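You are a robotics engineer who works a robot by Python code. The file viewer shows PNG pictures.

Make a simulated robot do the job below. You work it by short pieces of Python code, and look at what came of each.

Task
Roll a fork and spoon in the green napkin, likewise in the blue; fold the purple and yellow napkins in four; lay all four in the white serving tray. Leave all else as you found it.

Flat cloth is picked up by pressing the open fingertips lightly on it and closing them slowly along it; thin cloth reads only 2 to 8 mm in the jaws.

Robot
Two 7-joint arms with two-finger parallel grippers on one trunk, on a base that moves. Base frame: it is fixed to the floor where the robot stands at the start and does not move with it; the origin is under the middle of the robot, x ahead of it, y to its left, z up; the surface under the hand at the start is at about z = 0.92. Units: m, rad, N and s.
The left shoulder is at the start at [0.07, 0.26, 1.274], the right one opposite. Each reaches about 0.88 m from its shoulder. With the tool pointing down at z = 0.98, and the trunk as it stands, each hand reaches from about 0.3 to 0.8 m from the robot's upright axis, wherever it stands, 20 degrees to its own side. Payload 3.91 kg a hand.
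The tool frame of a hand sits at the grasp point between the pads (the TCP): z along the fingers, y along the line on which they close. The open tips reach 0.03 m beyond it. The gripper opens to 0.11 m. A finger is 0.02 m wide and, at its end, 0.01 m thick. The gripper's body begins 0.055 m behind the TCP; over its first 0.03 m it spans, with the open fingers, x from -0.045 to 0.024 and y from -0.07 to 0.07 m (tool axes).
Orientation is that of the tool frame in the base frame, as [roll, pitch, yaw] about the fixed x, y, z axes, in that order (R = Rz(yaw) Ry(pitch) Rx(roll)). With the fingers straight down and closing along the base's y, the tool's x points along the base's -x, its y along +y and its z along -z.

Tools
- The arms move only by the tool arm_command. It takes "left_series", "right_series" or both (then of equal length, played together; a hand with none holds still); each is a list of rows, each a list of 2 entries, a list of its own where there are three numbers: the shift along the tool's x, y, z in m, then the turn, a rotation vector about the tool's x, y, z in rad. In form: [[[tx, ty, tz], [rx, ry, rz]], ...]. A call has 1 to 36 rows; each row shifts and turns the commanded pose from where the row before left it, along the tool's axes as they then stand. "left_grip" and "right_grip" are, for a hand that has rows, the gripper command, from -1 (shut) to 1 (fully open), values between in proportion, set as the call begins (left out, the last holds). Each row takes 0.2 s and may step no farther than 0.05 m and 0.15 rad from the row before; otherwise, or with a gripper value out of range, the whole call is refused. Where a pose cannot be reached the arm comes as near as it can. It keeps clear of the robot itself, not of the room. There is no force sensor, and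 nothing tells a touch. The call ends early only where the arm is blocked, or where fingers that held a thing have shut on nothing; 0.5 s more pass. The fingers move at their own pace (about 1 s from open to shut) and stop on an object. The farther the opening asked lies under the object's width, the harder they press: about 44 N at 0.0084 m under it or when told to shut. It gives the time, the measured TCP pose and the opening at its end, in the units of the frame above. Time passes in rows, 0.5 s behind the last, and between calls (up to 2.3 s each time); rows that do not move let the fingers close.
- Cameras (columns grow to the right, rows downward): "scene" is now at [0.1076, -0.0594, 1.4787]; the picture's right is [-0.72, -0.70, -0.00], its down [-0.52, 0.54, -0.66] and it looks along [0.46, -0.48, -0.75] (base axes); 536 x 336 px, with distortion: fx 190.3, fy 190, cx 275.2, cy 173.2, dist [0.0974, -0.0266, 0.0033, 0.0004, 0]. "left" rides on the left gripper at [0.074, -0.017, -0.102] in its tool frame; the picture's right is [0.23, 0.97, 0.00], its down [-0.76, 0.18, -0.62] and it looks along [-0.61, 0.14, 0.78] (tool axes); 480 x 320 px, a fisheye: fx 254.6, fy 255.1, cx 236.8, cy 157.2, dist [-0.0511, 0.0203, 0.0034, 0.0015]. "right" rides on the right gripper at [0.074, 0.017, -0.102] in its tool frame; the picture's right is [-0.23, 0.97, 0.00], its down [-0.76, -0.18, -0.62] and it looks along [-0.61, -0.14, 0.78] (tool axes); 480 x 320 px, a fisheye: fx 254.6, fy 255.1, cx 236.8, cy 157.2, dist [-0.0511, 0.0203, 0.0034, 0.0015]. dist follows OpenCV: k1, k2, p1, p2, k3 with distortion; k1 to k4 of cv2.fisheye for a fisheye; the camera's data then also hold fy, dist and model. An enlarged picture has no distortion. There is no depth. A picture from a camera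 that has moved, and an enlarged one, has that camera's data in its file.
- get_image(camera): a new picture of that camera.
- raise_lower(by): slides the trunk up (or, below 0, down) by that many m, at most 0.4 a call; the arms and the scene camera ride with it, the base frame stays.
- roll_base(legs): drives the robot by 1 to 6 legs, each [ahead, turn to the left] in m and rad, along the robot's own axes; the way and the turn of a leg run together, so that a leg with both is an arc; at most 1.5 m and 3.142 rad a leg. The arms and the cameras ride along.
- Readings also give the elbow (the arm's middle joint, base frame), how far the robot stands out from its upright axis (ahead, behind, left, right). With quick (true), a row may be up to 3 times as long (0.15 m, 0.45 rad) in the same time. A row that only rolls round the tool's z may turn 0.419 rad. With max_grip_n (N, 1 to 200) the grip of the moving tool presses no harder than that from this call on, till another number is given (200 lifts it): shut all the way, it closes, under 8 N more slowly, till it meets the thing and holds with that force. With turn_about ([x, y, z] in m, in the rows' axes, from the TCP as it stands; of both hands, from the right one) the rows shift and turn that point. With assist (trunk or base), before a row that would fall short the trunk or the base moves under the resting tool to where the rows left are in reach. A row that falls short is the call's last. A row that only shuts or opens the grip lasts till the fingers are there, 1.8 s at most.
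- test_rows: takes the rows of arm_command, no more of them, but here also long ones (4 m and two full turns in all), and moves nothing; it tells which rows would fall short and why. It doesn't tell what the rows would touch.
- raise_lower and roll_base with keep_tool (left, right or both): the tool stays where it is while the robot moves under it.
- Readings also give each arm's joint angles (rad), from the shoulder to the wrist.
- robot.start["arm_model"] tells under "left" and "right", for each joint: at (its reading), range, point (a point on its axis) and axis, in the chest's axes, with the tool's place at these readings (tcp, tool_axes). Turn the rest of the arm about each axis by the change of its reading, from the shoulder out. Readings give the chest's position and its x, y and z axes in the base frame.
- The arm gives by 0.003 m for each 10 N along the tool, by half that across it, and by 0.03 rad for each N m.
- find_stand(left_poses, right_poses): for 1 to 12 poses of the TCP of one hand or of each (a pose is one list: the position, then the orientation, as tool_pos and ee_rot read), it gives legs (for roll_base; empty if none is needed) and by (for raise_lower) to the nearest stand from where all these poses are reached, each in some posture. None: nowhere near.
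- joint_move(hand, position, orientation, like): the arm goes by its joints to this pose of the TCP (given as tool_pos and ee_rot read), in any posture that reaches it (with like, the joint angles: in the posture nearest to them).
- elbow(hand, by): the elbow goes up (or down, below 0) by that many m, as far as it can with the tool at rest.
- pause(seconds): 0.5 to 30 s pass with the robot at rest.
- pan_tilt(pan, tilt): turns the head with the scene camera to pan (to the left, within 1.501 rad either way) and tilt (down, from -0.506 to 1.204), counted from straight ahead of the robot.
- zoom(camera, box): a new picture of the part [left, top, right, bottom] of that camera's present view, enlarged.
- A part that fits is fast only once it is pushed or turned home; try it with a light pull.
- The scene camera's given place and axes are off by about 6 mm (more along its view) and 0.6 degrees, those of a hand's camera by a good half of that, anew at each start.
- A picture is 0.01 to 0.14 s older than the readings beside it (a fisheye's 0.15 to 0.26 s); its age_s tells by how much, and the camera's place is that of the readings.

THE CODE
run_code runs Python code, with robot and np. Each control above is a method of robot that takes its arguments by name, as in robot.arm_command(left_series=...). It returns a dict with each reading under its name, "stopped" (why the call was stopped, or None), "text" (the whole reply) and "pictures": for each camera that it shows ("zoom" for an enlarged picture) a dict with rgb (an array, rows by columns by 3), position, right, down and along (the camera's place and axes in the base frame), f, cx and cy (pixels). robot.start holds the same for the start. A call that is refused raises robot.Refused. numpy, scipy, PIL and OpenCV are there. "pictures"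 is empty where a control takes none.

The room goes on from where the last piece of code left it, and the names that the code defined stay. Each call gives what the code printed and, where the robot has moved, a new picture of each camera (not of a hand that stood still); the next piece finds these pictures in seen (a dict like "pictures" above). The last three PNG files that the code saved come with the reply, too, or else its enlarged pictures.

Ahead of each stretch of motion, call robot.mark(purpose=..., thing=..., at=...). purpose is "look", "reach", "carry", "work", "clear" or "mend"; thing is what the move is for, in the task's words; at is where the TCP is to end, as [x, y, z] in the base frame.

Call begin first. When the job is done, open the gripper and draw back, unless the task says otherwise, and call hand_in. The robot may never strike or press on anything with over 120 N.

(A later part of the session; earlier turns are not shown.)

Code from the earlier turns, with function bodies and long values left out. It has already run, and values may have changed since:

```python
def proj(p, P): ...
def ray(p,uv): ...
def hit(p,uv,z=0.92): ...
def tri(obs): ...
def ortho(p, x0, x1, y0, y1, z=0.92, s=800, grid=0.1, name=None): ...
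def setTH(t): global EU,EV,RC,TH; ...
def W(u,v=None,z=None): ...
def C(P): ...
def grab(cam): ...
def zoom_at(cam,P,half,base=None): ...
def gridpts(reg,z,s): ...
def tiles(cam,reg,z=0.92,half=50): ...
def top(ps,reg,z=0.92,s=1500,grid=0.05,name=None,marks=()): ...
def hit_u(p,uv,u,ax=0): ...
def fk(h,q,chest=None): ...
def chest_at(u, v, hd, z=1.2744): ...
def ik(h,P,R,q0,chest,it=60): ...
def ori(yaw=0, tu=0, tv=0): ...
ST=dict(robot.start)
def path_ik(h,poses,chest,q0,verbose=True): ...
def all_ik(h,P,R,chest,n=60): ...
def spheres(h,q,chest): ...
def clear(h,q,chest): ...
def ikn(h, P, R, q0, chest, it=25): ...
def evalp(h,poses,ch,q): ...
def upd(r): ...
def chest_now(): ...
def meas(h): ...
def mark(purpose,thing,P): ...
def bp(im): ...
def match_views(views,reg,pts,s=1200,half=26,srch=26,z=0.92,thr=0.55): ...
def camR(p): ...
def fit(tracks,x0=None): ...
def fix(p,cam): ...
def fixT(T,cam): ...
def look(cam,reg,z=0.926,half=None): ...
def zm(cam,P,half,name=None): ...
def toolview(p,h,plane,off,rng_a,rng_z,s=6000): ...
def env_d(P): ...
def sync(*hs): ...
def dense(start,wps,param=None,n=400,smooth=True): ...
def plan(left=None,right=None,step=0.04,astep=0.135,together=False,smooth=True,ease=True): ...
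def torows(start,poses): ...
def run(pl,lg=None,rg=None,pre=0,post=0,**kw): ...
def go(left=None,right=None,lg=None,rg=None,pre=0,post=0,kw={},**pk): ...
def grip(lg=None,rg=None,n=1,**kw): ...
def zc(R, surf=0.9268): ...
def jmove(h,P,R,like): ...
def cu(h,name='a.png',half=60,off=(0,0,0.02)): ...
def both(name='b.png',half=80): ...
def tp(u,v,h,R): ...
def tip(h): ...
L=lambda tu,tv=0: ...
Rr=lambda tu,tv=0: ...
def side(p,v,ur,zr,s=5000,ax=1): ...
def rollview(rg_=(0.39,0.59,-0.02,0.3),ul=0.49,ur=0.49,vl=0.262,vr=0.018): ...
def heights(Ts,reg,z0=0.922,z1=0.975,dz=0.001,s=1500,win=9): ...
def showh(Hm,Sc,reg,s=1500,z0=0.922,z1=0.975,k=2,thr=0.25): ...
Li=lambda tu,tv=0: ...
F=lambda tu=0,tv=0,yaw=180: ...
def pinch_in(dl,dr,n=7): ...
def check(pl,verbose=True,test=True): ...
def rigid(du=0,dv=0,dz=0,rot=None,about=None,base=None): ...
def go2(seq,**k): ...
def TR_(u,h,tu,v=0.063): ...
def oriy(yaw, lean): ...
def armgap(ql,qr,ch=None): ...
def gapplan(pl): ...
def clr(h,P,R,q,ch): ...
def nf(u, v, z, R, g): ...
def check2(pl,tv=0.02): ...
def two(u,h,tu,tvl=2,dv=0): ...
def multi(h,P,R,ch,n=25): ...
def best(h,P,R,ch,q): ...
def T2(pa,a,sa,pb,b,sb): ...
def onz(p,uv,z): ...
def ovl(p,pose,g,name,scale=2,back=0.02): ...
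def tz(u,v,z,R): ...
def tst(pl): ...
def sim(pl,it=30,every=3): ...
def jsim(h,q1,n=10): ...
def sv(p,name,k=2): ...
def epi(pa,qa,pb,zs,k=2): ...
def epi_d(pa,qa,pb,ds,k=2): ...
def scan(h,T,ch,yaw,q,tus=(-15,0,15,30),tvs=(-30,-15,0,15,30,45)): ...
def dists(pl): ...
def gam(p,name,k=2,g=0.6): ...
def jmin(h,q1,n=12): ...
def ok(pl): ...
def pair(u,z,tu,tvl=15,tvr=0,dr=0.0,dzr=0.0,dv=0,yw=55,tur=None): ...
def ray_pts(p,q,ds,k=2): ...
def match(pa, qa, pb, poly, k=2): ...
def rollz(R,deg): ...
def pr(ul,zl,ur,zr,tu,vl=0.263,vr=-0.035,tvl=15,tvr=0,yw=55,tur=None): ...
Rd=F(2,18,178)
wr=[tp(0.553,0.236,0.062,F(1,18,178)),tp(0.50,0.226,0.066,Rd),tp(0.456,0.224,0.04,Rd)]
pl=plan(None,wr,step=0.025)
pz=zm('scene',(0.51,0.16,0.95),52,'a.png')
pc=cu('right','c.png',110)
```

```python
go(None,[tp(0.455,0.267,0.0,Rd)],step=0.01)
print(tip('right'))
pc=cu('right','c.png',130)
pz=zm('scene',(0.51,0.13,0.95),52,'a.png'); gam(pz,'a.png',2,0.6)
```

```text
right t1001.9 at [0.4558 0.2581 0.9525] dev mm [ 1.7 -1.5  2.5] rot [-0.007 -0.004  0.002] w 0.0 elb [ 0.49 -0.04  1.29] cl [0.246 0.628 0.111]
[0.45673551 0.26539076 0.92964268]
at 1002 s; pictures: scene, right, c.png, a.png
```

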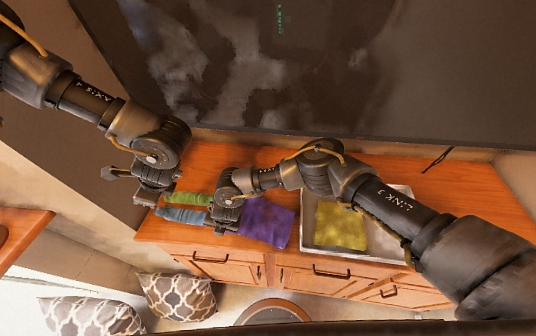

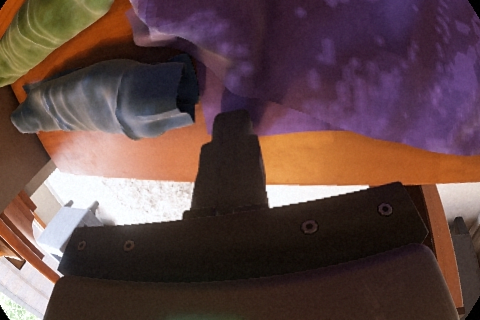

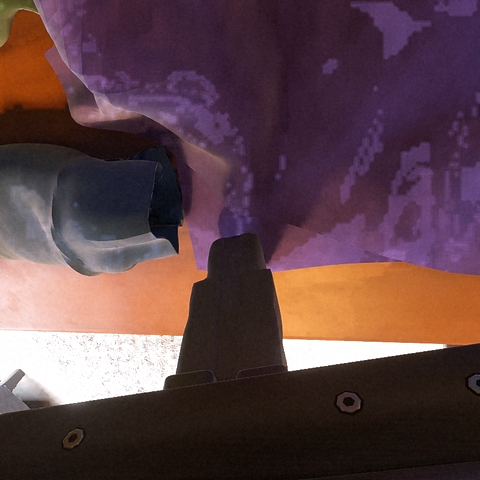

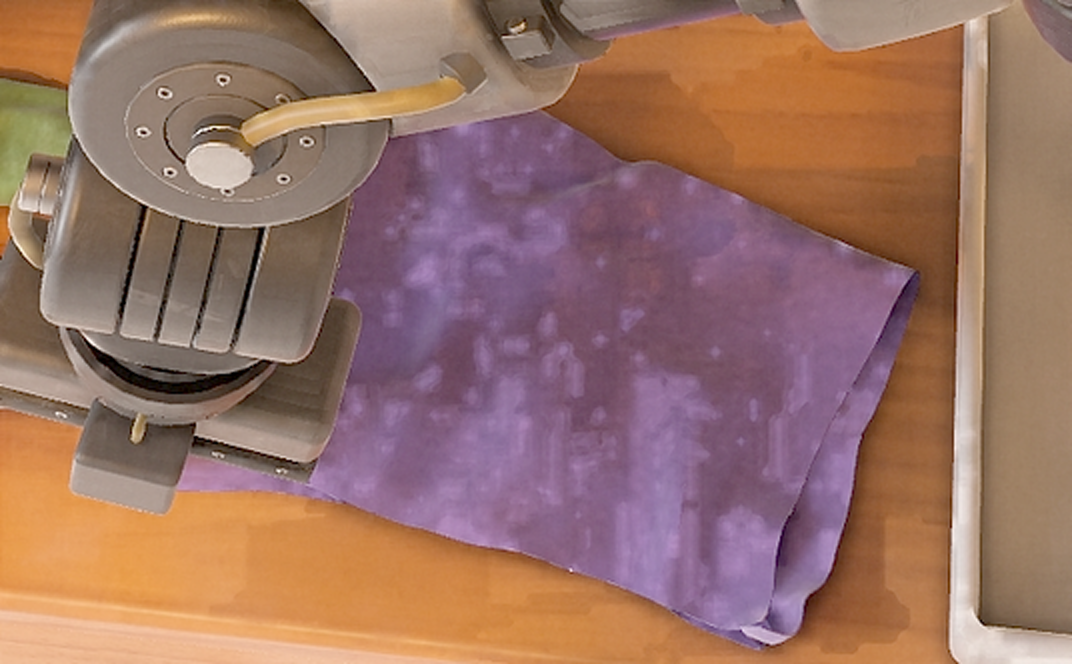

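```python
for n,px,z in [('top R corner',(762,622),.935),('top R',(778,535),.94),('top R',(820,440),.94),('far R',(918,273),.94),('low R',(762,649),.927),('low bend',(800,632),.933),('low bend',(830,575),.933),('low',(862,430),.93),('top near',(670,610),.93),('top near',(500,550),.93),('top near',(340,502),.93),('far',(750,200),.94),('far',(630,162),.945)]:
    print(n,np.round(onz(pz,(px[0]/2,px[1]/2),z),3))
Rq=F(2,0,170)
wr=[tp(0.455,0.262,0.03,Rd),tp(0.45,0.20,0.06,F(2,12,176)),tp(0.446,0.10,0.06,F(2,2,171)),tp(0.445,0.075,0.045,Rq)]
pl=plan(None,wr,step=0.035)
print(ok(pl)); check2(pl); gapplan(pl)
run(pl,rg=0.04)
pc=cu('right','c.png',130); gam(pc,'c.png',2,0.6)
pz=zm('scene',(0.51,0.16,0.95),56,'a.png'); gam(pz,'a.png',2,0.6)
```

```text
top R corner [0.422 0.037 0.935]
top R [0.45  0.035 0.94 ]
top R [0.486 0.023 0.94 ]
far R [ 0.555 -0.009  0.94 ]
low R [0.416 0.036 0.927]
low bend [0.421 0.024 0.933]
low bend [0.441 0.015 0.933]
low [0.495 0.008 0.93 ]
top near [0.424 0.069 0.93 ]
top near [0.438 0.13  0.93 ]
top near [0.448 0.189 0.93 ]
far [0.579 0.057 0.94 ]
far [0.587 0.104 0.945]
(True, 'every row is in reach')
right 8 rows; err 0.000 margin 0.13 clear L/R/TV/back [0.247 0.628 0.058 0.3  ] [0 4 7 7] q [ 1.45 -0.08 -2.05  1.82 -1.16 -0.27  0.65] elb [ 0.54 -0.11  1.36]
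arm gap min 0.042 at row 1, end 0.108
right t1004.0 at [0.4454 0.0729 0.9967] dev mm [ 1.3 -2.1  0.5] rot [-0.    -0.004  0.   ] w 0.04 elb [ 0.54 -0.12  1.35] cl [0.407 0.627 0.057]
at 1004 s; pictures: scene, right, c.png, a.png
```

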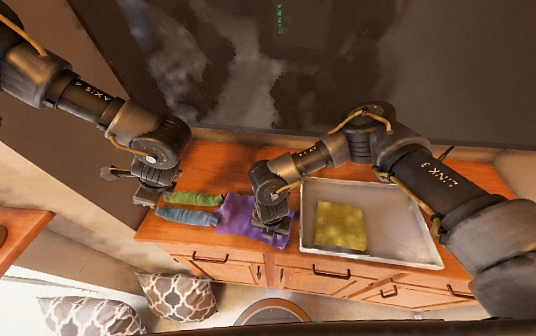

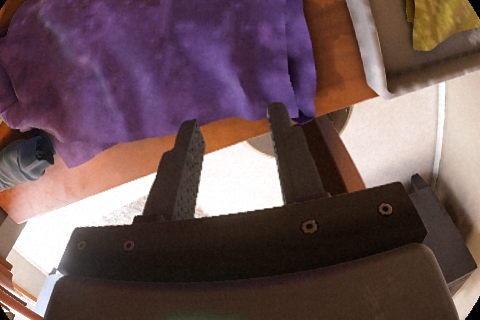

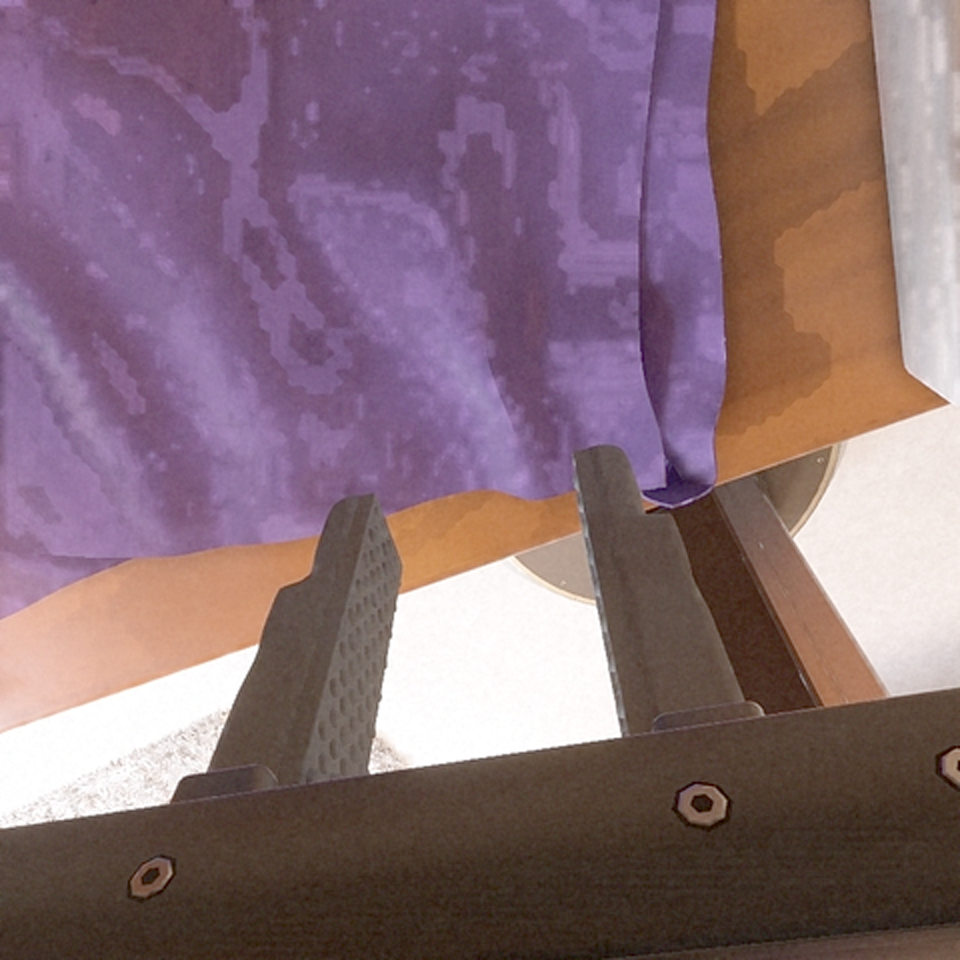

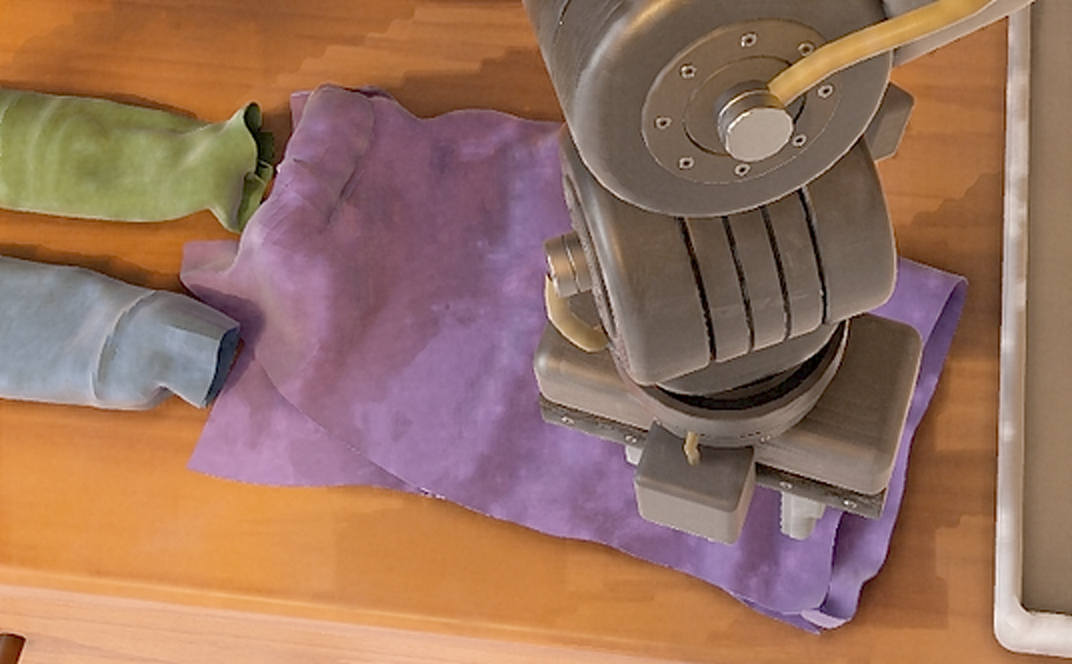

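```python
for n,px,z in [('low L corner',(189,467),.927),('low near',(300,487),.927),('low near',(400,491),.927),('top near',(355,450),.929),('top near',(275,388),.935),('top',(245,322),.94),('top',(182,278),.945),('top corner',(186,242),.945),('blue end',(205,407),.935),('blue end',(240,325),.945),('farL',(292,95),.935),('far',(380,90),.94),('far',(480,110),.945),('green',(240,233),.935),('green',(275,140),.935)]:
    print(n,np.round(onz(pz,(px[0]/2,px[1]/2),z),3))
for n,px,z in [('top near',(390,512),.93),('top near',(480,490),.93),('top near',(560,497),.93),('topR',(668,470),.935),('topR',(642,300),.94),('topR',(658,0),.94),('bend',(715,485),.932),('bend',(725,360),.932),('bend',(708,140),.93)]:
    print(n,np.round(onz(pc,(px[0]/2,px[1]/2),z),3))
for tv in (2,6,10):
    wl=[tz(0.462,0.33,1.07,L(7,20)),tp(0.459,0.262,0.06,L(8,tv+2)),tp(0.459,0.258,0.012,L(8,tv))]
    wr=[tp(0.447,0.072,0.014,Rq)]
    pl=plan(wl,wr,step=0.035); print(tv,ok(pl)); check2(pl); gapplan(pl)
```

```text
low L corner [0.449 0.284 0.927]
low near [0.447 0.239 0.927]
low near [0.45  0.201 0.927]
top near [0.463 0.222 0.929]
top near [0.481 0.257 0.935]
top [0.505 0.275 0.94 ]
top [0.518 0.304 0.945]
top corner [0.534 0.307 0.945]
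blue end [0.471 0.282 0.935]
blue end [0.501 0.275 0.945]
farL [0.614 0.287 0.935]
far [0.618 0.248 0.94 ]
far [0.61  0.202 0.945]
green [0.546 0.29  0.935]
green [0.591 0.288 0.935]
top near [0.436 0.106 0.93 ]
top near [0.433 0.081 0.93 ]
top near [0.423 0.061 0.93 ]
topR [0.422 0.032 0.935]
topR [0.466 0.027 0.94 ]
topR [0.514 0.011 0.94 ]
bend [0.411 0.022 0.932]
bend [0.443 0.012 0.932]
bend [0.488 0.006 0.93 ]
2 (True, 'every row is in reach')
left 9 rows; err 0.000 margin 0.15 clear L/R/TV/back [0.028 1.04  0.135 0.377] [8 4 4 4] q [ 1.43  0.35 -2.19  1.98 -1.01 -0.52  1.42] elb [0.44 0.45 1.35]
right 9 rows; err 0.000 margin 0.28 clear L/R/TV/back [0.405 0.628 0.058 0.3  ] [0 8 0 0] q [ 1.39 -0.08 -2.1   1.76 -1.11 -0.3   0.59] elb [ 0.54 -0.11  1.34]
arm gap min 0.047 at row 5, end 0.063
6 (True, 'every row is in reach')
left 9 rows; err 0.000 margin 0.15 clear L/R/TV/back [0.048 1.027 0.13  0.372] [0 5 5 5] q [ 1.44  0.27 -2.22  1.96 -1.07 -0.51  1.51] elb [0.46 0.42 1.36]
right 9 rows; err 0.000 margin 0.28 clear L/R/TV/back [0.405 0.628 0.058 0.3  ] [0 8 0 0] q [ 1.39 -0.08 -2.1   1.76 -1.11 -0.3   0.59] elb [ 0.54 -0.11  1.34]
arm gap min 0.032 at row 6, end 0.040
10 (True, 'every row is in reach')
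left 9 rows; err 0.000 margin 0.15 clear L/R/TV/back [0.048 1.013 0.125 0.367] [0 6 5 5] q [ 1.46  0.19 -2.26  1.95 -1.12 -0.49  1.6 ] elb [0.47 0.39 1.36]
right 9 rows; err 0.000 margin 0.28 clear L/R/TV/back [0.405 0.628 0.058 0.3  ] [0 8 0 0] q [ 1.39 -0.08 -2.1   1.76 -1.11 -0.3   0.59] elb [ 0.54 -0.11  1.34]
arm gap min 0.010 at row 6, end 0.017
at 1004 s; pictures: scene
```

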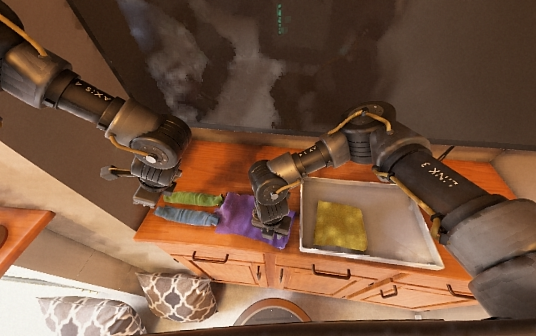

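```python
Rl=L(6,5)
wl=[tz(0.462,0.33,1.07,L(6,19)),tp(0.459,0.263,0.06,L(6,6)),tp(0.459,0.260,0.012,Rl)]
wr=[tp(0.448,0.071,0.014,Rq)]
pl=plan(wl,wr,step=0.035); print(ok(pl)); check2(pl); gapplan(pl)
mark('mend','purple napkin',(0.459,0.26,0.955))
run(pl,lg=0.0,rg=0.04)
pl_=cu('left','b.png',100)
pc=cu('right','c.png',100)
```

```text
(True, 'every row is in reach')
left 9 rows; err 0.000 margin 0.15 clear L/R/TV/back [0.046 1.037 0.134 0.376] [8 5 5 5] q [ 1.44  0.29 -2.21  1.95 -1.05 -0.46  1.47] elb [0.45 0.43 1.36]
right 9 rows; err 0.000 margin 0.28 clear L/R/TV/back [0.405 0.628 0.058 0.3  ] [0 8 0 0] q [ 1.39 -0.08 -2.1   1.76 -1.11 -0.3   0.59] elb [ 0.54 -0.11  1.34]
arm gap min 0.044 at row 5, end 0.049
left t1006.4 at [0.456  0.2587 0.9618] dev mm [-0.5  0.7 -1.2] rot [-0.     0.003  0.001] w 0.0 elb [0.45 0.43 1.35] cl [0.042 1.054 0.149]
right t1006.4 at [0.4492 0.0694 0.9657] dev mm [ 2.1 -1.6  0.5] rot [-0.003 -0.005  0.   ] w 0.04 elb [ 0.54 -0.12  1.32] cl [0.41  0.627 0.06 ]
at 1006 s; pictures: scene, right, left, b.png, c.png
```

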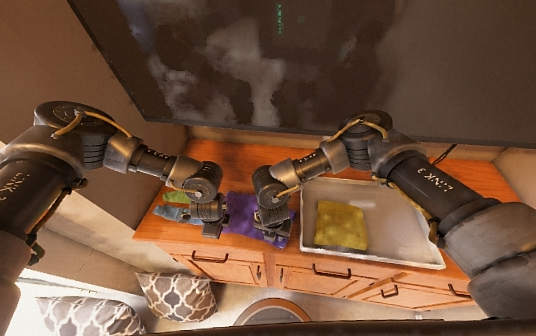

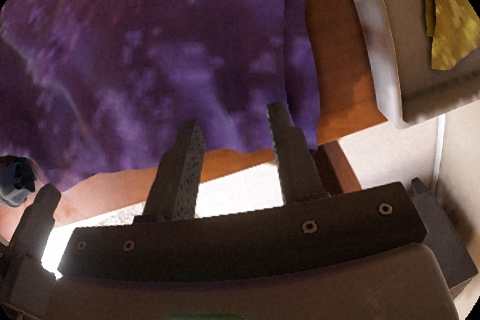

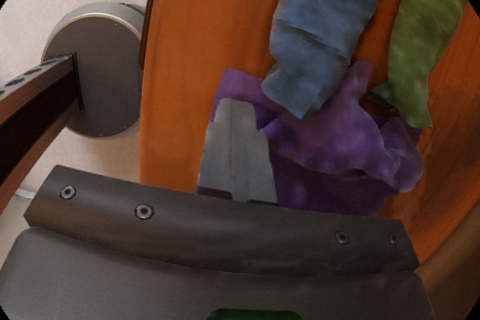

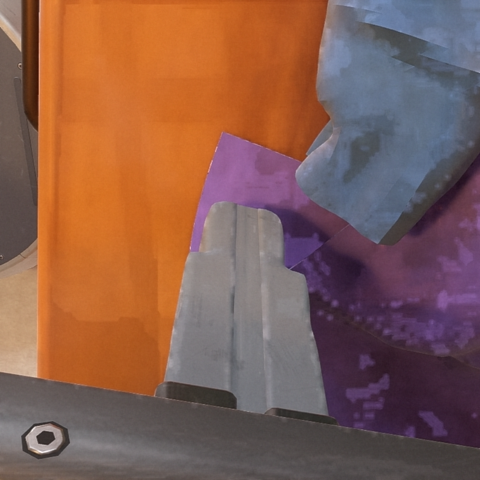

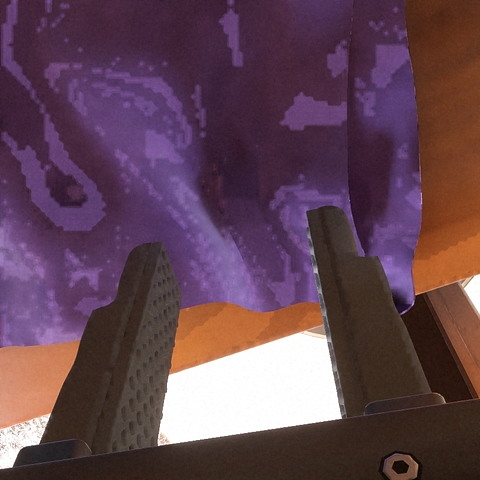

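```python
go([tp(0.458,0.260,-0.0003,Rl)],[tp(0.448,0.071,-0.0010,Rq)],step=0.01)
grip(None,0.0,1,max_grip_n=7)
print(ST['right_width'],tip('right'),tip('left'))
grip(None,0.0,1,max_grip_n=20)
print(ST['right_width'])
go(None,[tp(0.448,0.066,0.03,Rq)],step=0.015)
pc=cu('right','c.png',100)
pz=zm('scene',(0.47,0.10,0.95),46,'a.png'); gam(pz,'a.png',2,0.6)
```

```text
left t1007.4 at [0.4553 0.2596 0.9525] dev mm [-0.2  1.7  1.8] rot [-0.003  0.     0.   ] w 0.0 elb [0.45 0.44 1.34] cl [0.041 1.056 0.152]
right t1007.4 at [0.4486 0.0693 0.9522] dev mm [ 1.4 -1.7  2. ] rot [-0.003 -0.005  0.   ] w 0.04 elb [ 0.54 -0.12  1.31] cl [0.41  0.627 0.064]
right t1010.2 at [0.4482 0.0694 0.952 ] dev mm [ 1.1 -1.6  1.8] rot [-0.007 -0.005  0.   ] w 0.002 elb [ 0.54 -0.12  1.31] cl [0.409 0.628 0.065]
0.002 [0.44918899 0.06922144 0.9280192 ] [0.45773121 0.26170915 0.92871064]
right t1010.5 at [0.4483 0.0693 0.952 ] dev mm [ 1.1 -1.7  1.8] rot [-0.007 -0.005  0.   ] w 0.0018 elb [ 0.54 -0.12  1.31] cl [0.41  0.628 0.064]
0.0018
right t1012.3 at [0.4482 0.0646 0.9819] dev mm [ 1.  -1.4  0.7] rot [-0.007 -0.007  0.   ] w 0.002 elb [ 0.54 -0.12  1.33] cl [0.414 0.626 0.058]
at 1012 s; pictures: scene, right, left, c.png, a.png
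```

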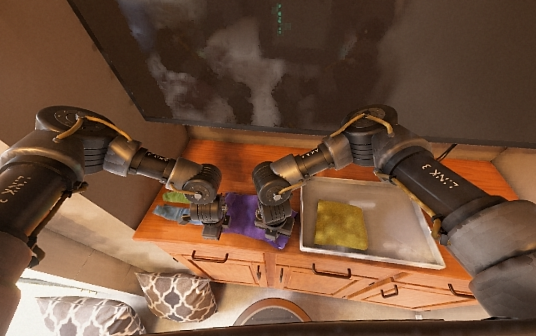

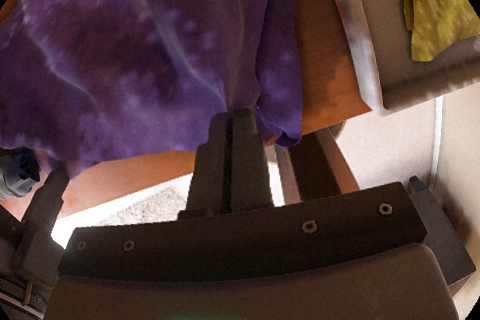

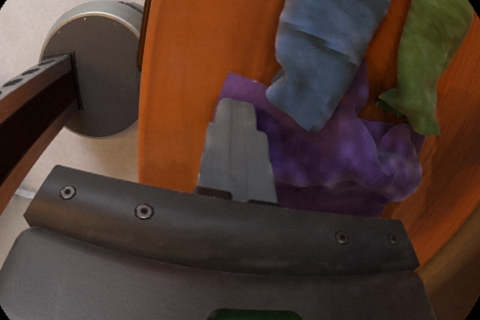

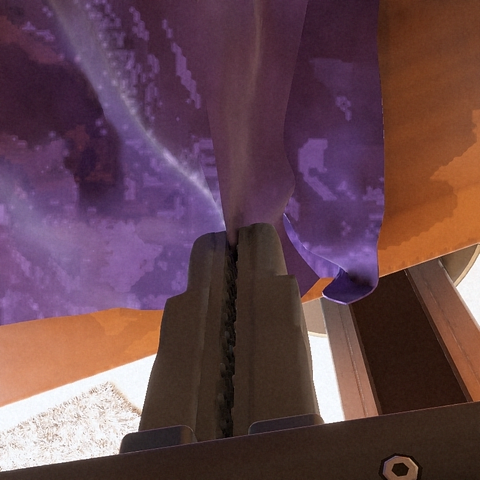

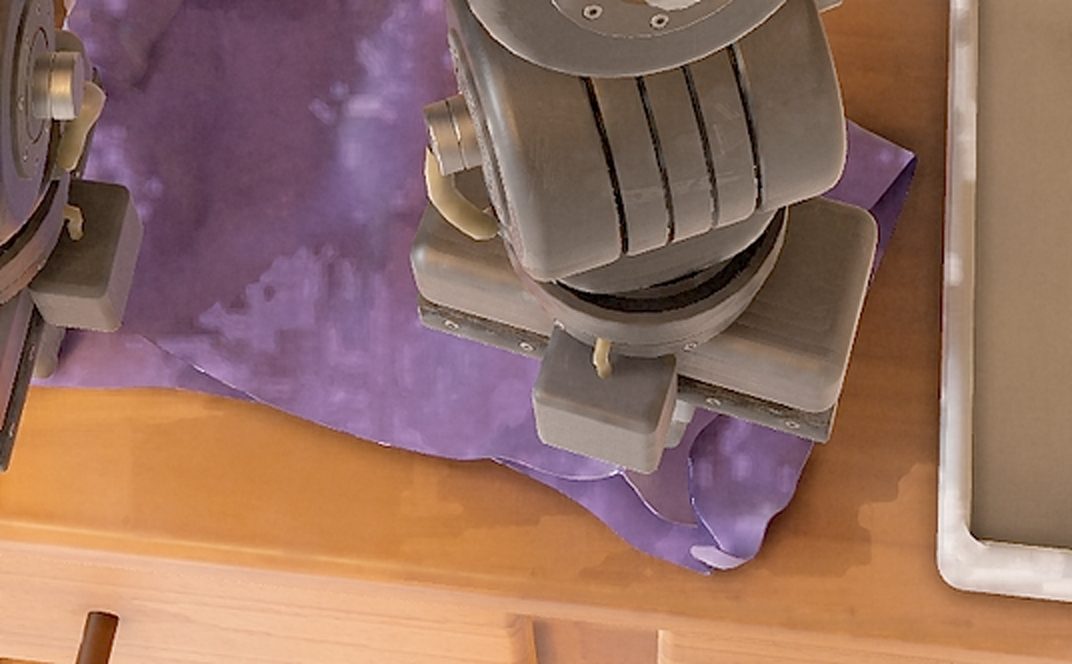

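```python
go(None,[tp(0.462,0.017,0.036,F(2,0,174))],step=0.012)
pc=cu('right','c.png',130)
pl_=cu('left','b.png',130)
pz=zm('scene',(0.50,0.12,0.95),54,'a.png'); gam(pz,'a.png',2,0.6)
```

```text
right t1013.9 at [0.4625 0.015  0.9885] dev mm [ 1.3 -2.   1.3] rot [-0.004  0.     0.   ] w 0.002 elb [ 0.56 -0.18  1.34] cl [0.465 0.608 0.045]
at 1014 s; pictures: scene, right, c.png, b.png, a.png
```

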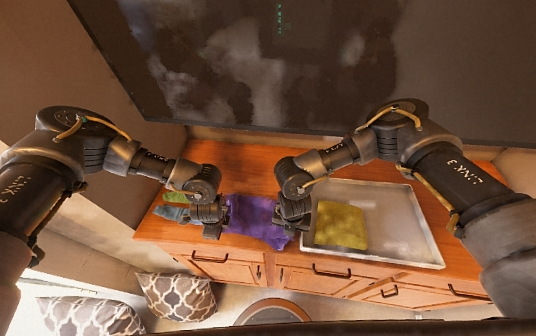

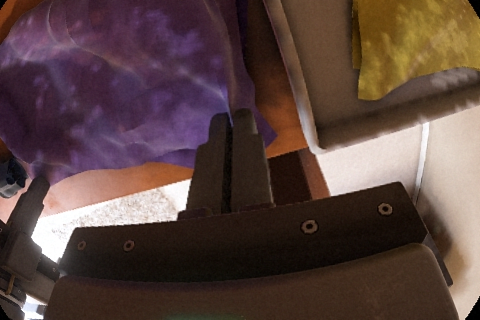

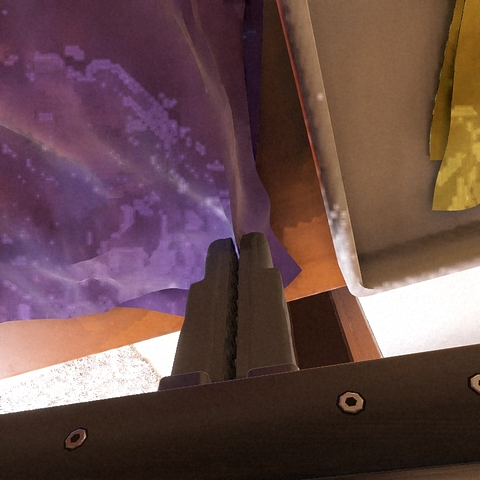

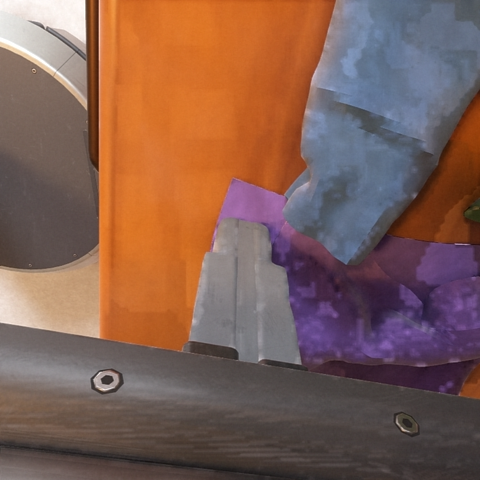

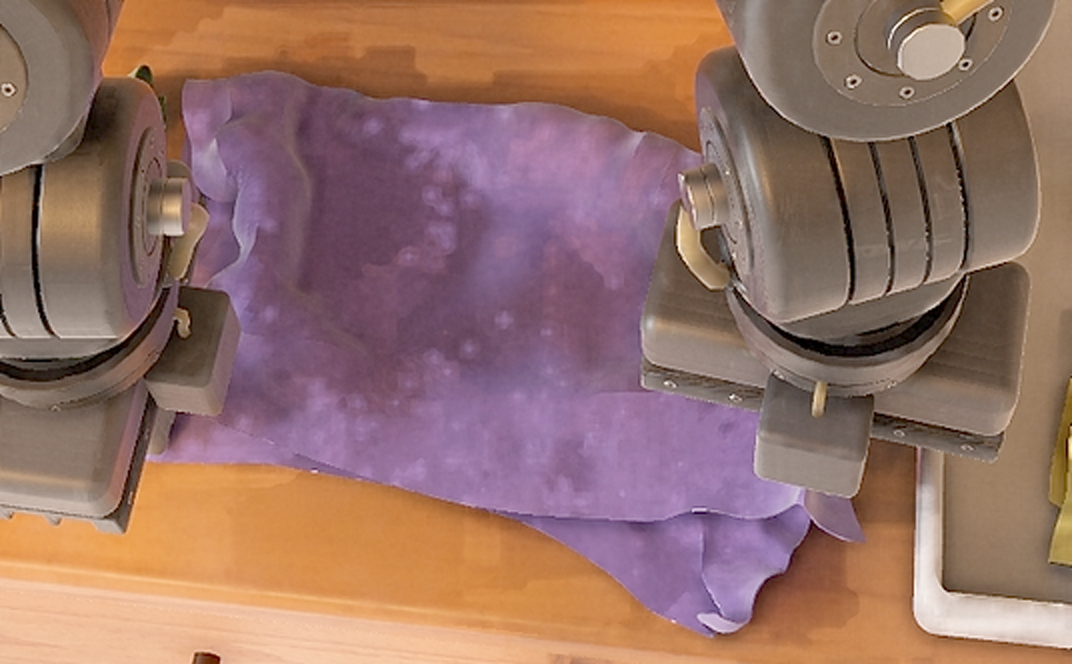

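```python
pr2=zm('right',(0.53,0.0,0.94),70,'c.png'); gam(pr2,'c.png',2,0.6)
pl2_=zm('left',(0.54,0.26,0.94),75,'b.png'); gam(pl2_,'b.png',2,0.55)
for n,px,z in [('top near',(270,440),.929),('top near',(360,478),.929),('top near',(520,515),.935),('top near',(660,520),.945),('top near',(800,505),.96),('top corner',(863,542),.955),('low near',(540,528),.927),('low near',(620,580),.927),('low',(712,636),.927),('bend',(750,615),.932),('bend',(805,535),.932),('farL',(185,80),.935),('far',(280,72),.945),('far',(390,100),.94),('far',(550,105),.945),('far',(640,132),.94),('far',(700,155),.94)]:
    print(n,np.round(onz(pz,(px[0]/2,px[1]/2),z),3))
```

```text
top near [0.458 0.213 0.929]
top near [0.448 0.177 0.929]
top near [0.439 0.116 0.935]
top near [0.439 0.065 0.945]
top near [0.445 0.017 0.96 ]
top corner [ 0.436 -0.006  0.955]
low near [0.438 0.109 0.927]
low near [0.423 0.078 0.927]
low [0.407 0.043 0.927]
bend [0.415 0.031 0.932]
bend [0.445 0.014 0.932]
farL [0.603 0.284 0.935]
far [0.606 0.243 0.945]
far [0.601 0.196 0.94 ]
far [0.603 0.13  0.945]
far [0.598 0.092 0.94 ]
far [0.59  0.067 0.94 ]
at 1014 s; pictures: c.png, b.png
```

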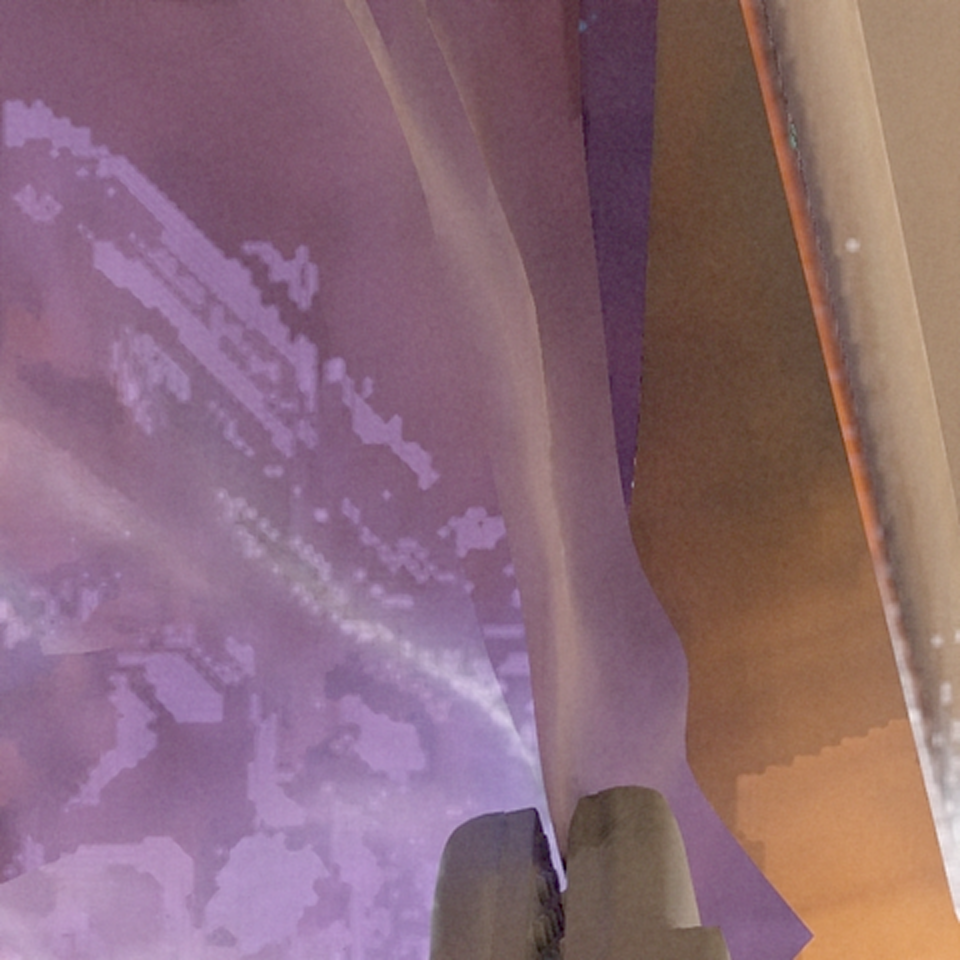

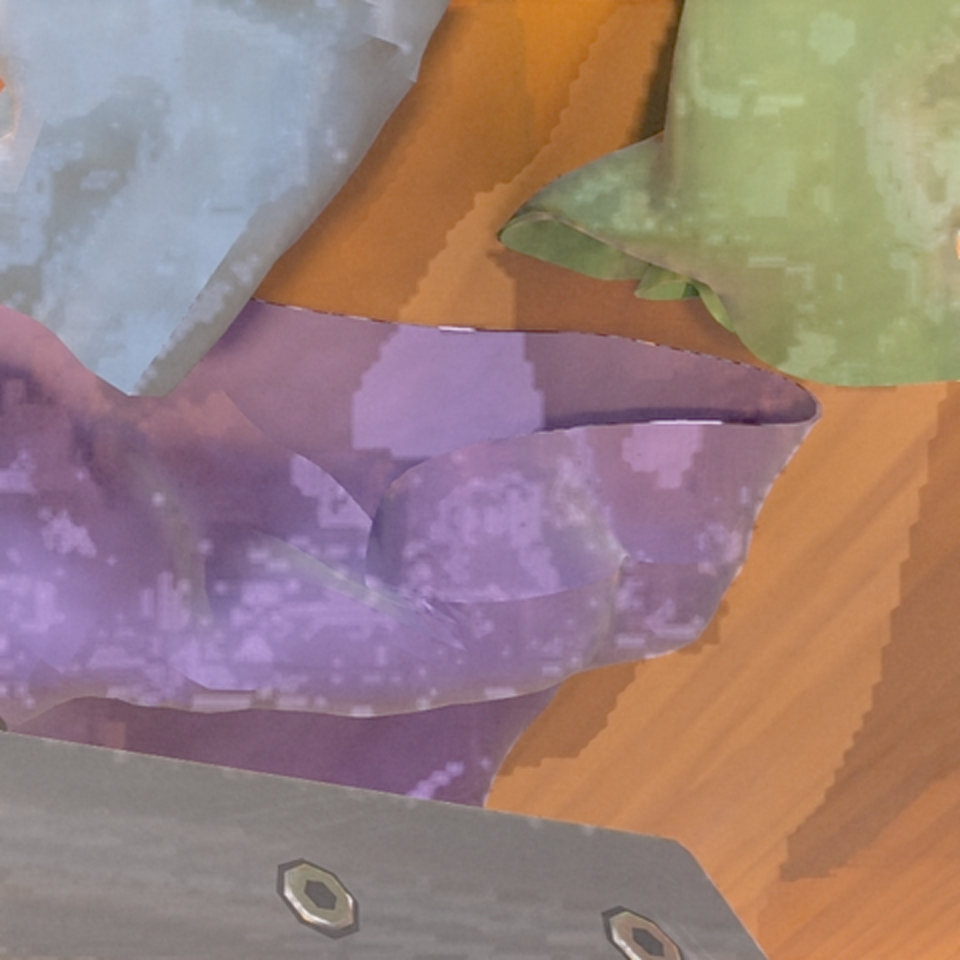

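```python
Rp=F(1,0,180); U,V=0.522,0.148
mark('clear','purple napkin',(0.46,0.3,1.07))
go([tp(0.458,0.262,0.02,Rl),tp(0.459,0.268,0.07,L(6,8))],[tp(0.462,0.017,0.036,F(2,0,174))],rg=0.03,step=0.025)
wl=[tz(0.464,0.34,1.08,L(6,21)),tz(0.475,0.43,1.11,L(6,32))]
wr=[tp(0.465,0.022,0.068,F(2,0,174)),tp(0.495,0.08,0.075,F(1,0,177)),tp(U,V-0.004,0.055,Rp),tp(U,V,0.028,Rp)]
pl=plan(wl,wr,step=0.03); print(ok(pl)); check2(pl); gapplan(pl)
print(len(pl['left']))
```

```text
left t1015.2 at [0.4552 0.2668 1.0203] dev mm [-1.3  2.2 -0.5] rot [-0.008 -0.004  0.006] w 0.0 elb [0.46 0.43 1.4 ] cl [0.043 1.046 0.143]
right t1015.2 at [0.4627 0.0154 0.9875] dev mm [ 1.5 -1.6  0.3] rot [-0.005  0.     0.   ] w 0.03 elb [ 0.56 -0.17  1.35] cl [0.464 0.609 0.044]
(True, 'every row is in reach')
left 8 rows; err 0.000 margin 0.13 clear L/R/TV/back [0.042 1.039 0.138 0.38 ] [7 1 1 1] q [ 1.94  0.29 -2.43  2.18 -1.32 -0.19  1.62] elb [0.44 0.43 1.53]
right 8 rows; err 0.000 margin 0.18 clear L/R/TV/back [0.333 0.612 0.041 0.283] [7 0 1 1] q [ 1.45 -0.22 -2.08  1.33 -1.07 -0.02  0.17] elb [ 0.52 -0.06  1.36]
arm gap min 0.045 at row 5, end 0.067
8
at 1015 s; pictures: scene, right, left
```

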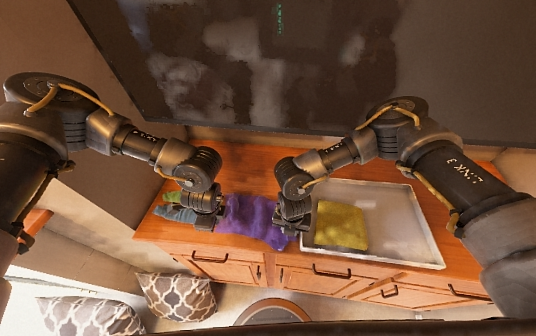

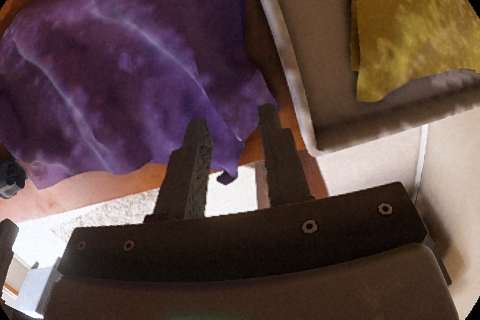

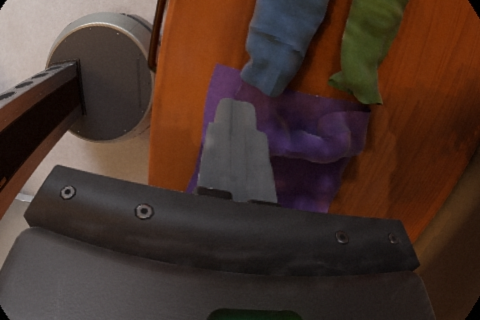

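```python
mark('reach','purple napkin',(U,V,0.955))
run(pl,rg=0.11)
pc=cu('right','c.png',150)
pz=zm('scene',(0.50,0.14,0.95),54,'a.png'); gam(pz,'a.png',2,0.6)
```

```text
left t1017.4 at [0.4714 0.4197 1.1298] dev mm [-1.2  2.4 -0.4] rot [-0.004 -0.001  0.001] w 0.0 elb [0.44 0.44 1.52] cl [0.034 1.094 0.142]
right t1017.4 at [0.5234 0.1465 0.9795] dev mm [ 1.8 -1.5  0.3] rot [-0.004 -0.006  0.004] w 0.11 elb [ 0.52 -0.06  1.35] cl [0.334 0.628 0.077]
at 1017 s; pictures: scene, right, left, c.png, a.png
```

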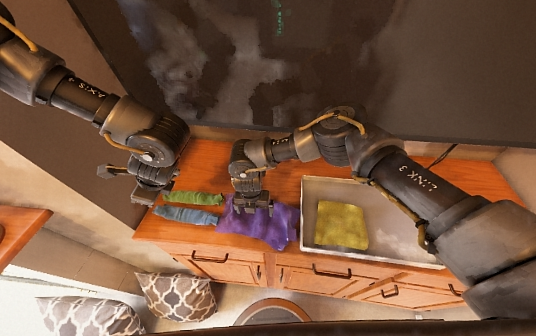

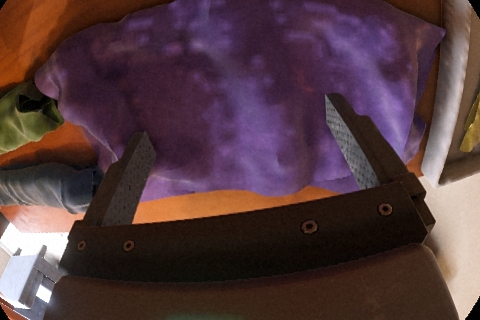

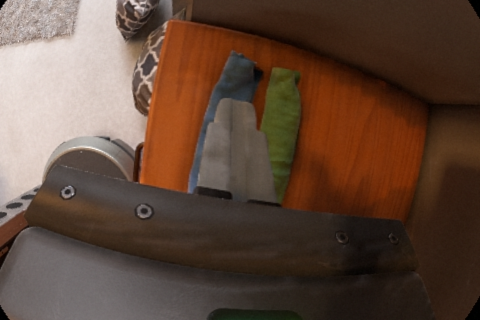

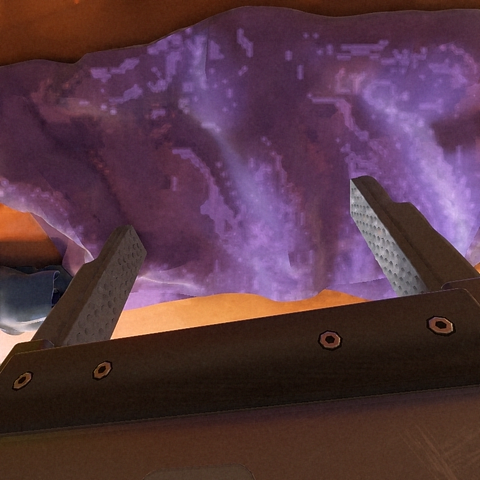

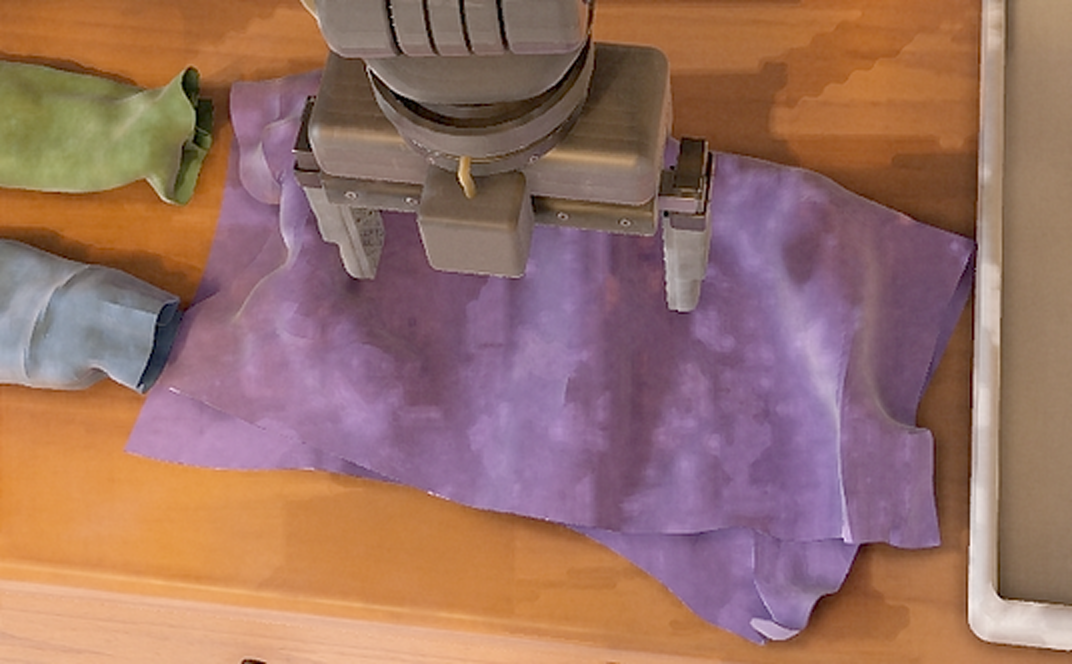

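```python
go(None,[tp(U,V,-0.003,Rp)],step=0.012)
grip(None,0.03,1,max_grip_n=7)
print(ST['right_width'],tip('right'))
pc=cu('right','c.png',110)
pz=zm('scene',(0.49,0.14,0.95),46,'a.png'); gam(pz,'a.png',2,0.6)
```

```text
right t1018.5 at [0.5232 0.1462 0.9513] dev mm [ 1.6 -1.8  3.1] rot [ 0.002 -0.006  0.004] w 0.11 elb [ 0.52 -0.06  1.33] cl [0.334 0.628 0.084]
right t1024.4 at [0.5237 0.1471 0.9512] dev mm [ 2.1 -0.9  3. ] rot [ 0.002 -0.002  0.004] w 0.0315 elb [ 0.52 -0.06  1.33] cl [0.334 0.629 0.083]
0.0315 [0.52415501 0.1471009  0.92720436]
at 1025 s; pictures: scene, right, c.png, a.png
```

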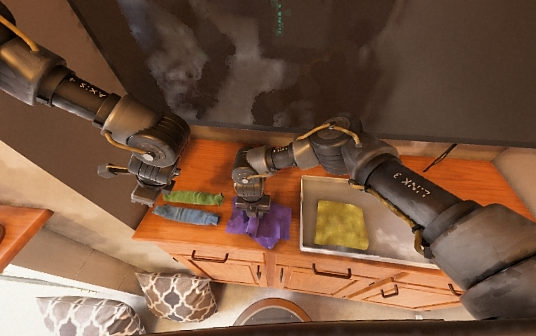

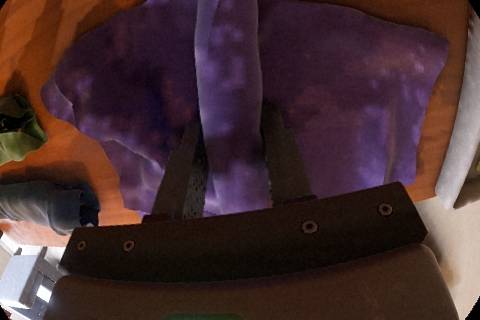

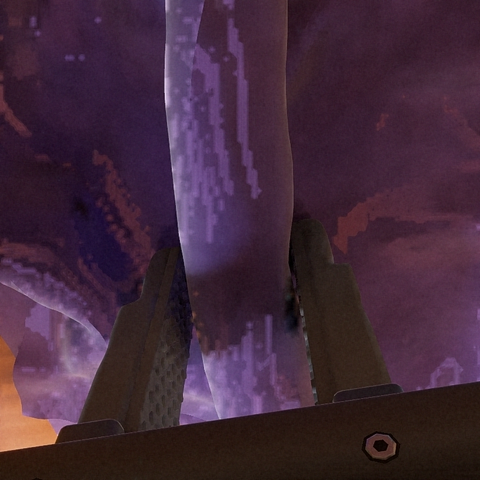

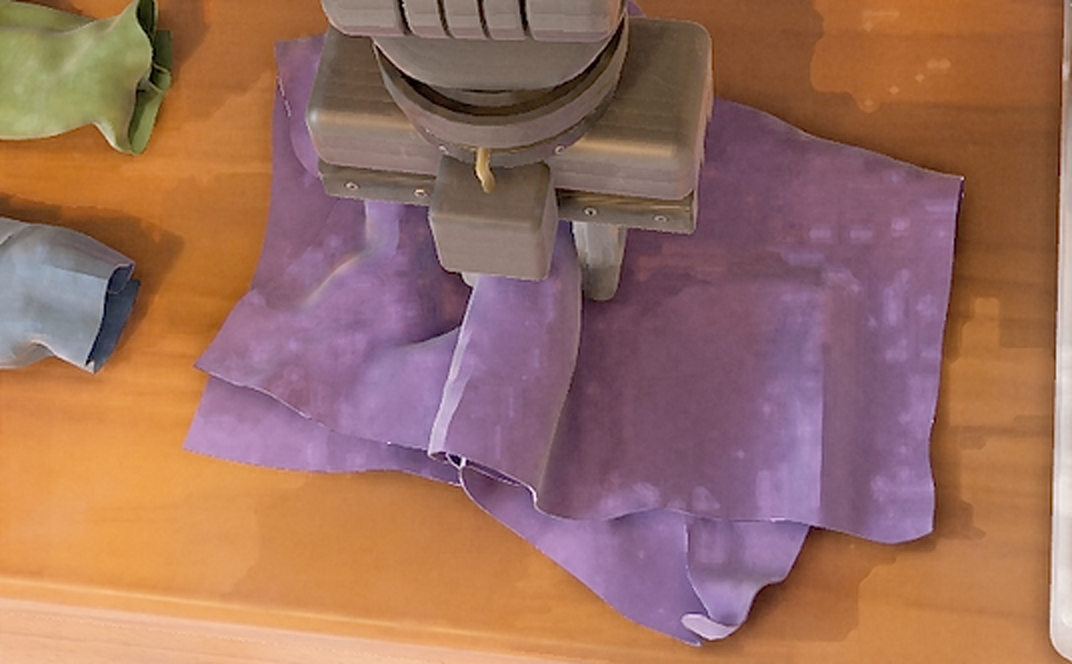

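```python
go(None,[tp(U,V,0.007,Rp)],step=0.012)
grip(None,0.0,1,max_grip_n=7)
print(ST['right_width'],tip('right'))
pc=cu('right','c.png',70); gam(pc,'c.png',2,0.6)
pz=zm('scene',(0.49,0.14,0.95),46,'a.png'); gam(pz,'a.png',2,0.6)
```

```text
right t1025.2 at [0.5233 0.1463 0.958 ] dev mm [ 1.7 -1.7 -0.2] rot [ 0.    -0.002  0.004] w 0.0285 elb [ 0.52 -0.06  1.33] cl [0.334 0.628 0.081]
right t1027.2 at [0.5236 0.1465 0.9584] dev mm [ 2.  -1.5  0.2] rot [-0.002 -0.002  0.004] w 0.0123 elb [ 0.52 -0.06  1.33] cl [0.334 0.628 0.081]
0.0123 [0.5240856  0.14644553 0.93440436]
at 1027 s; pictures: scene, right, c.png, a.png
```

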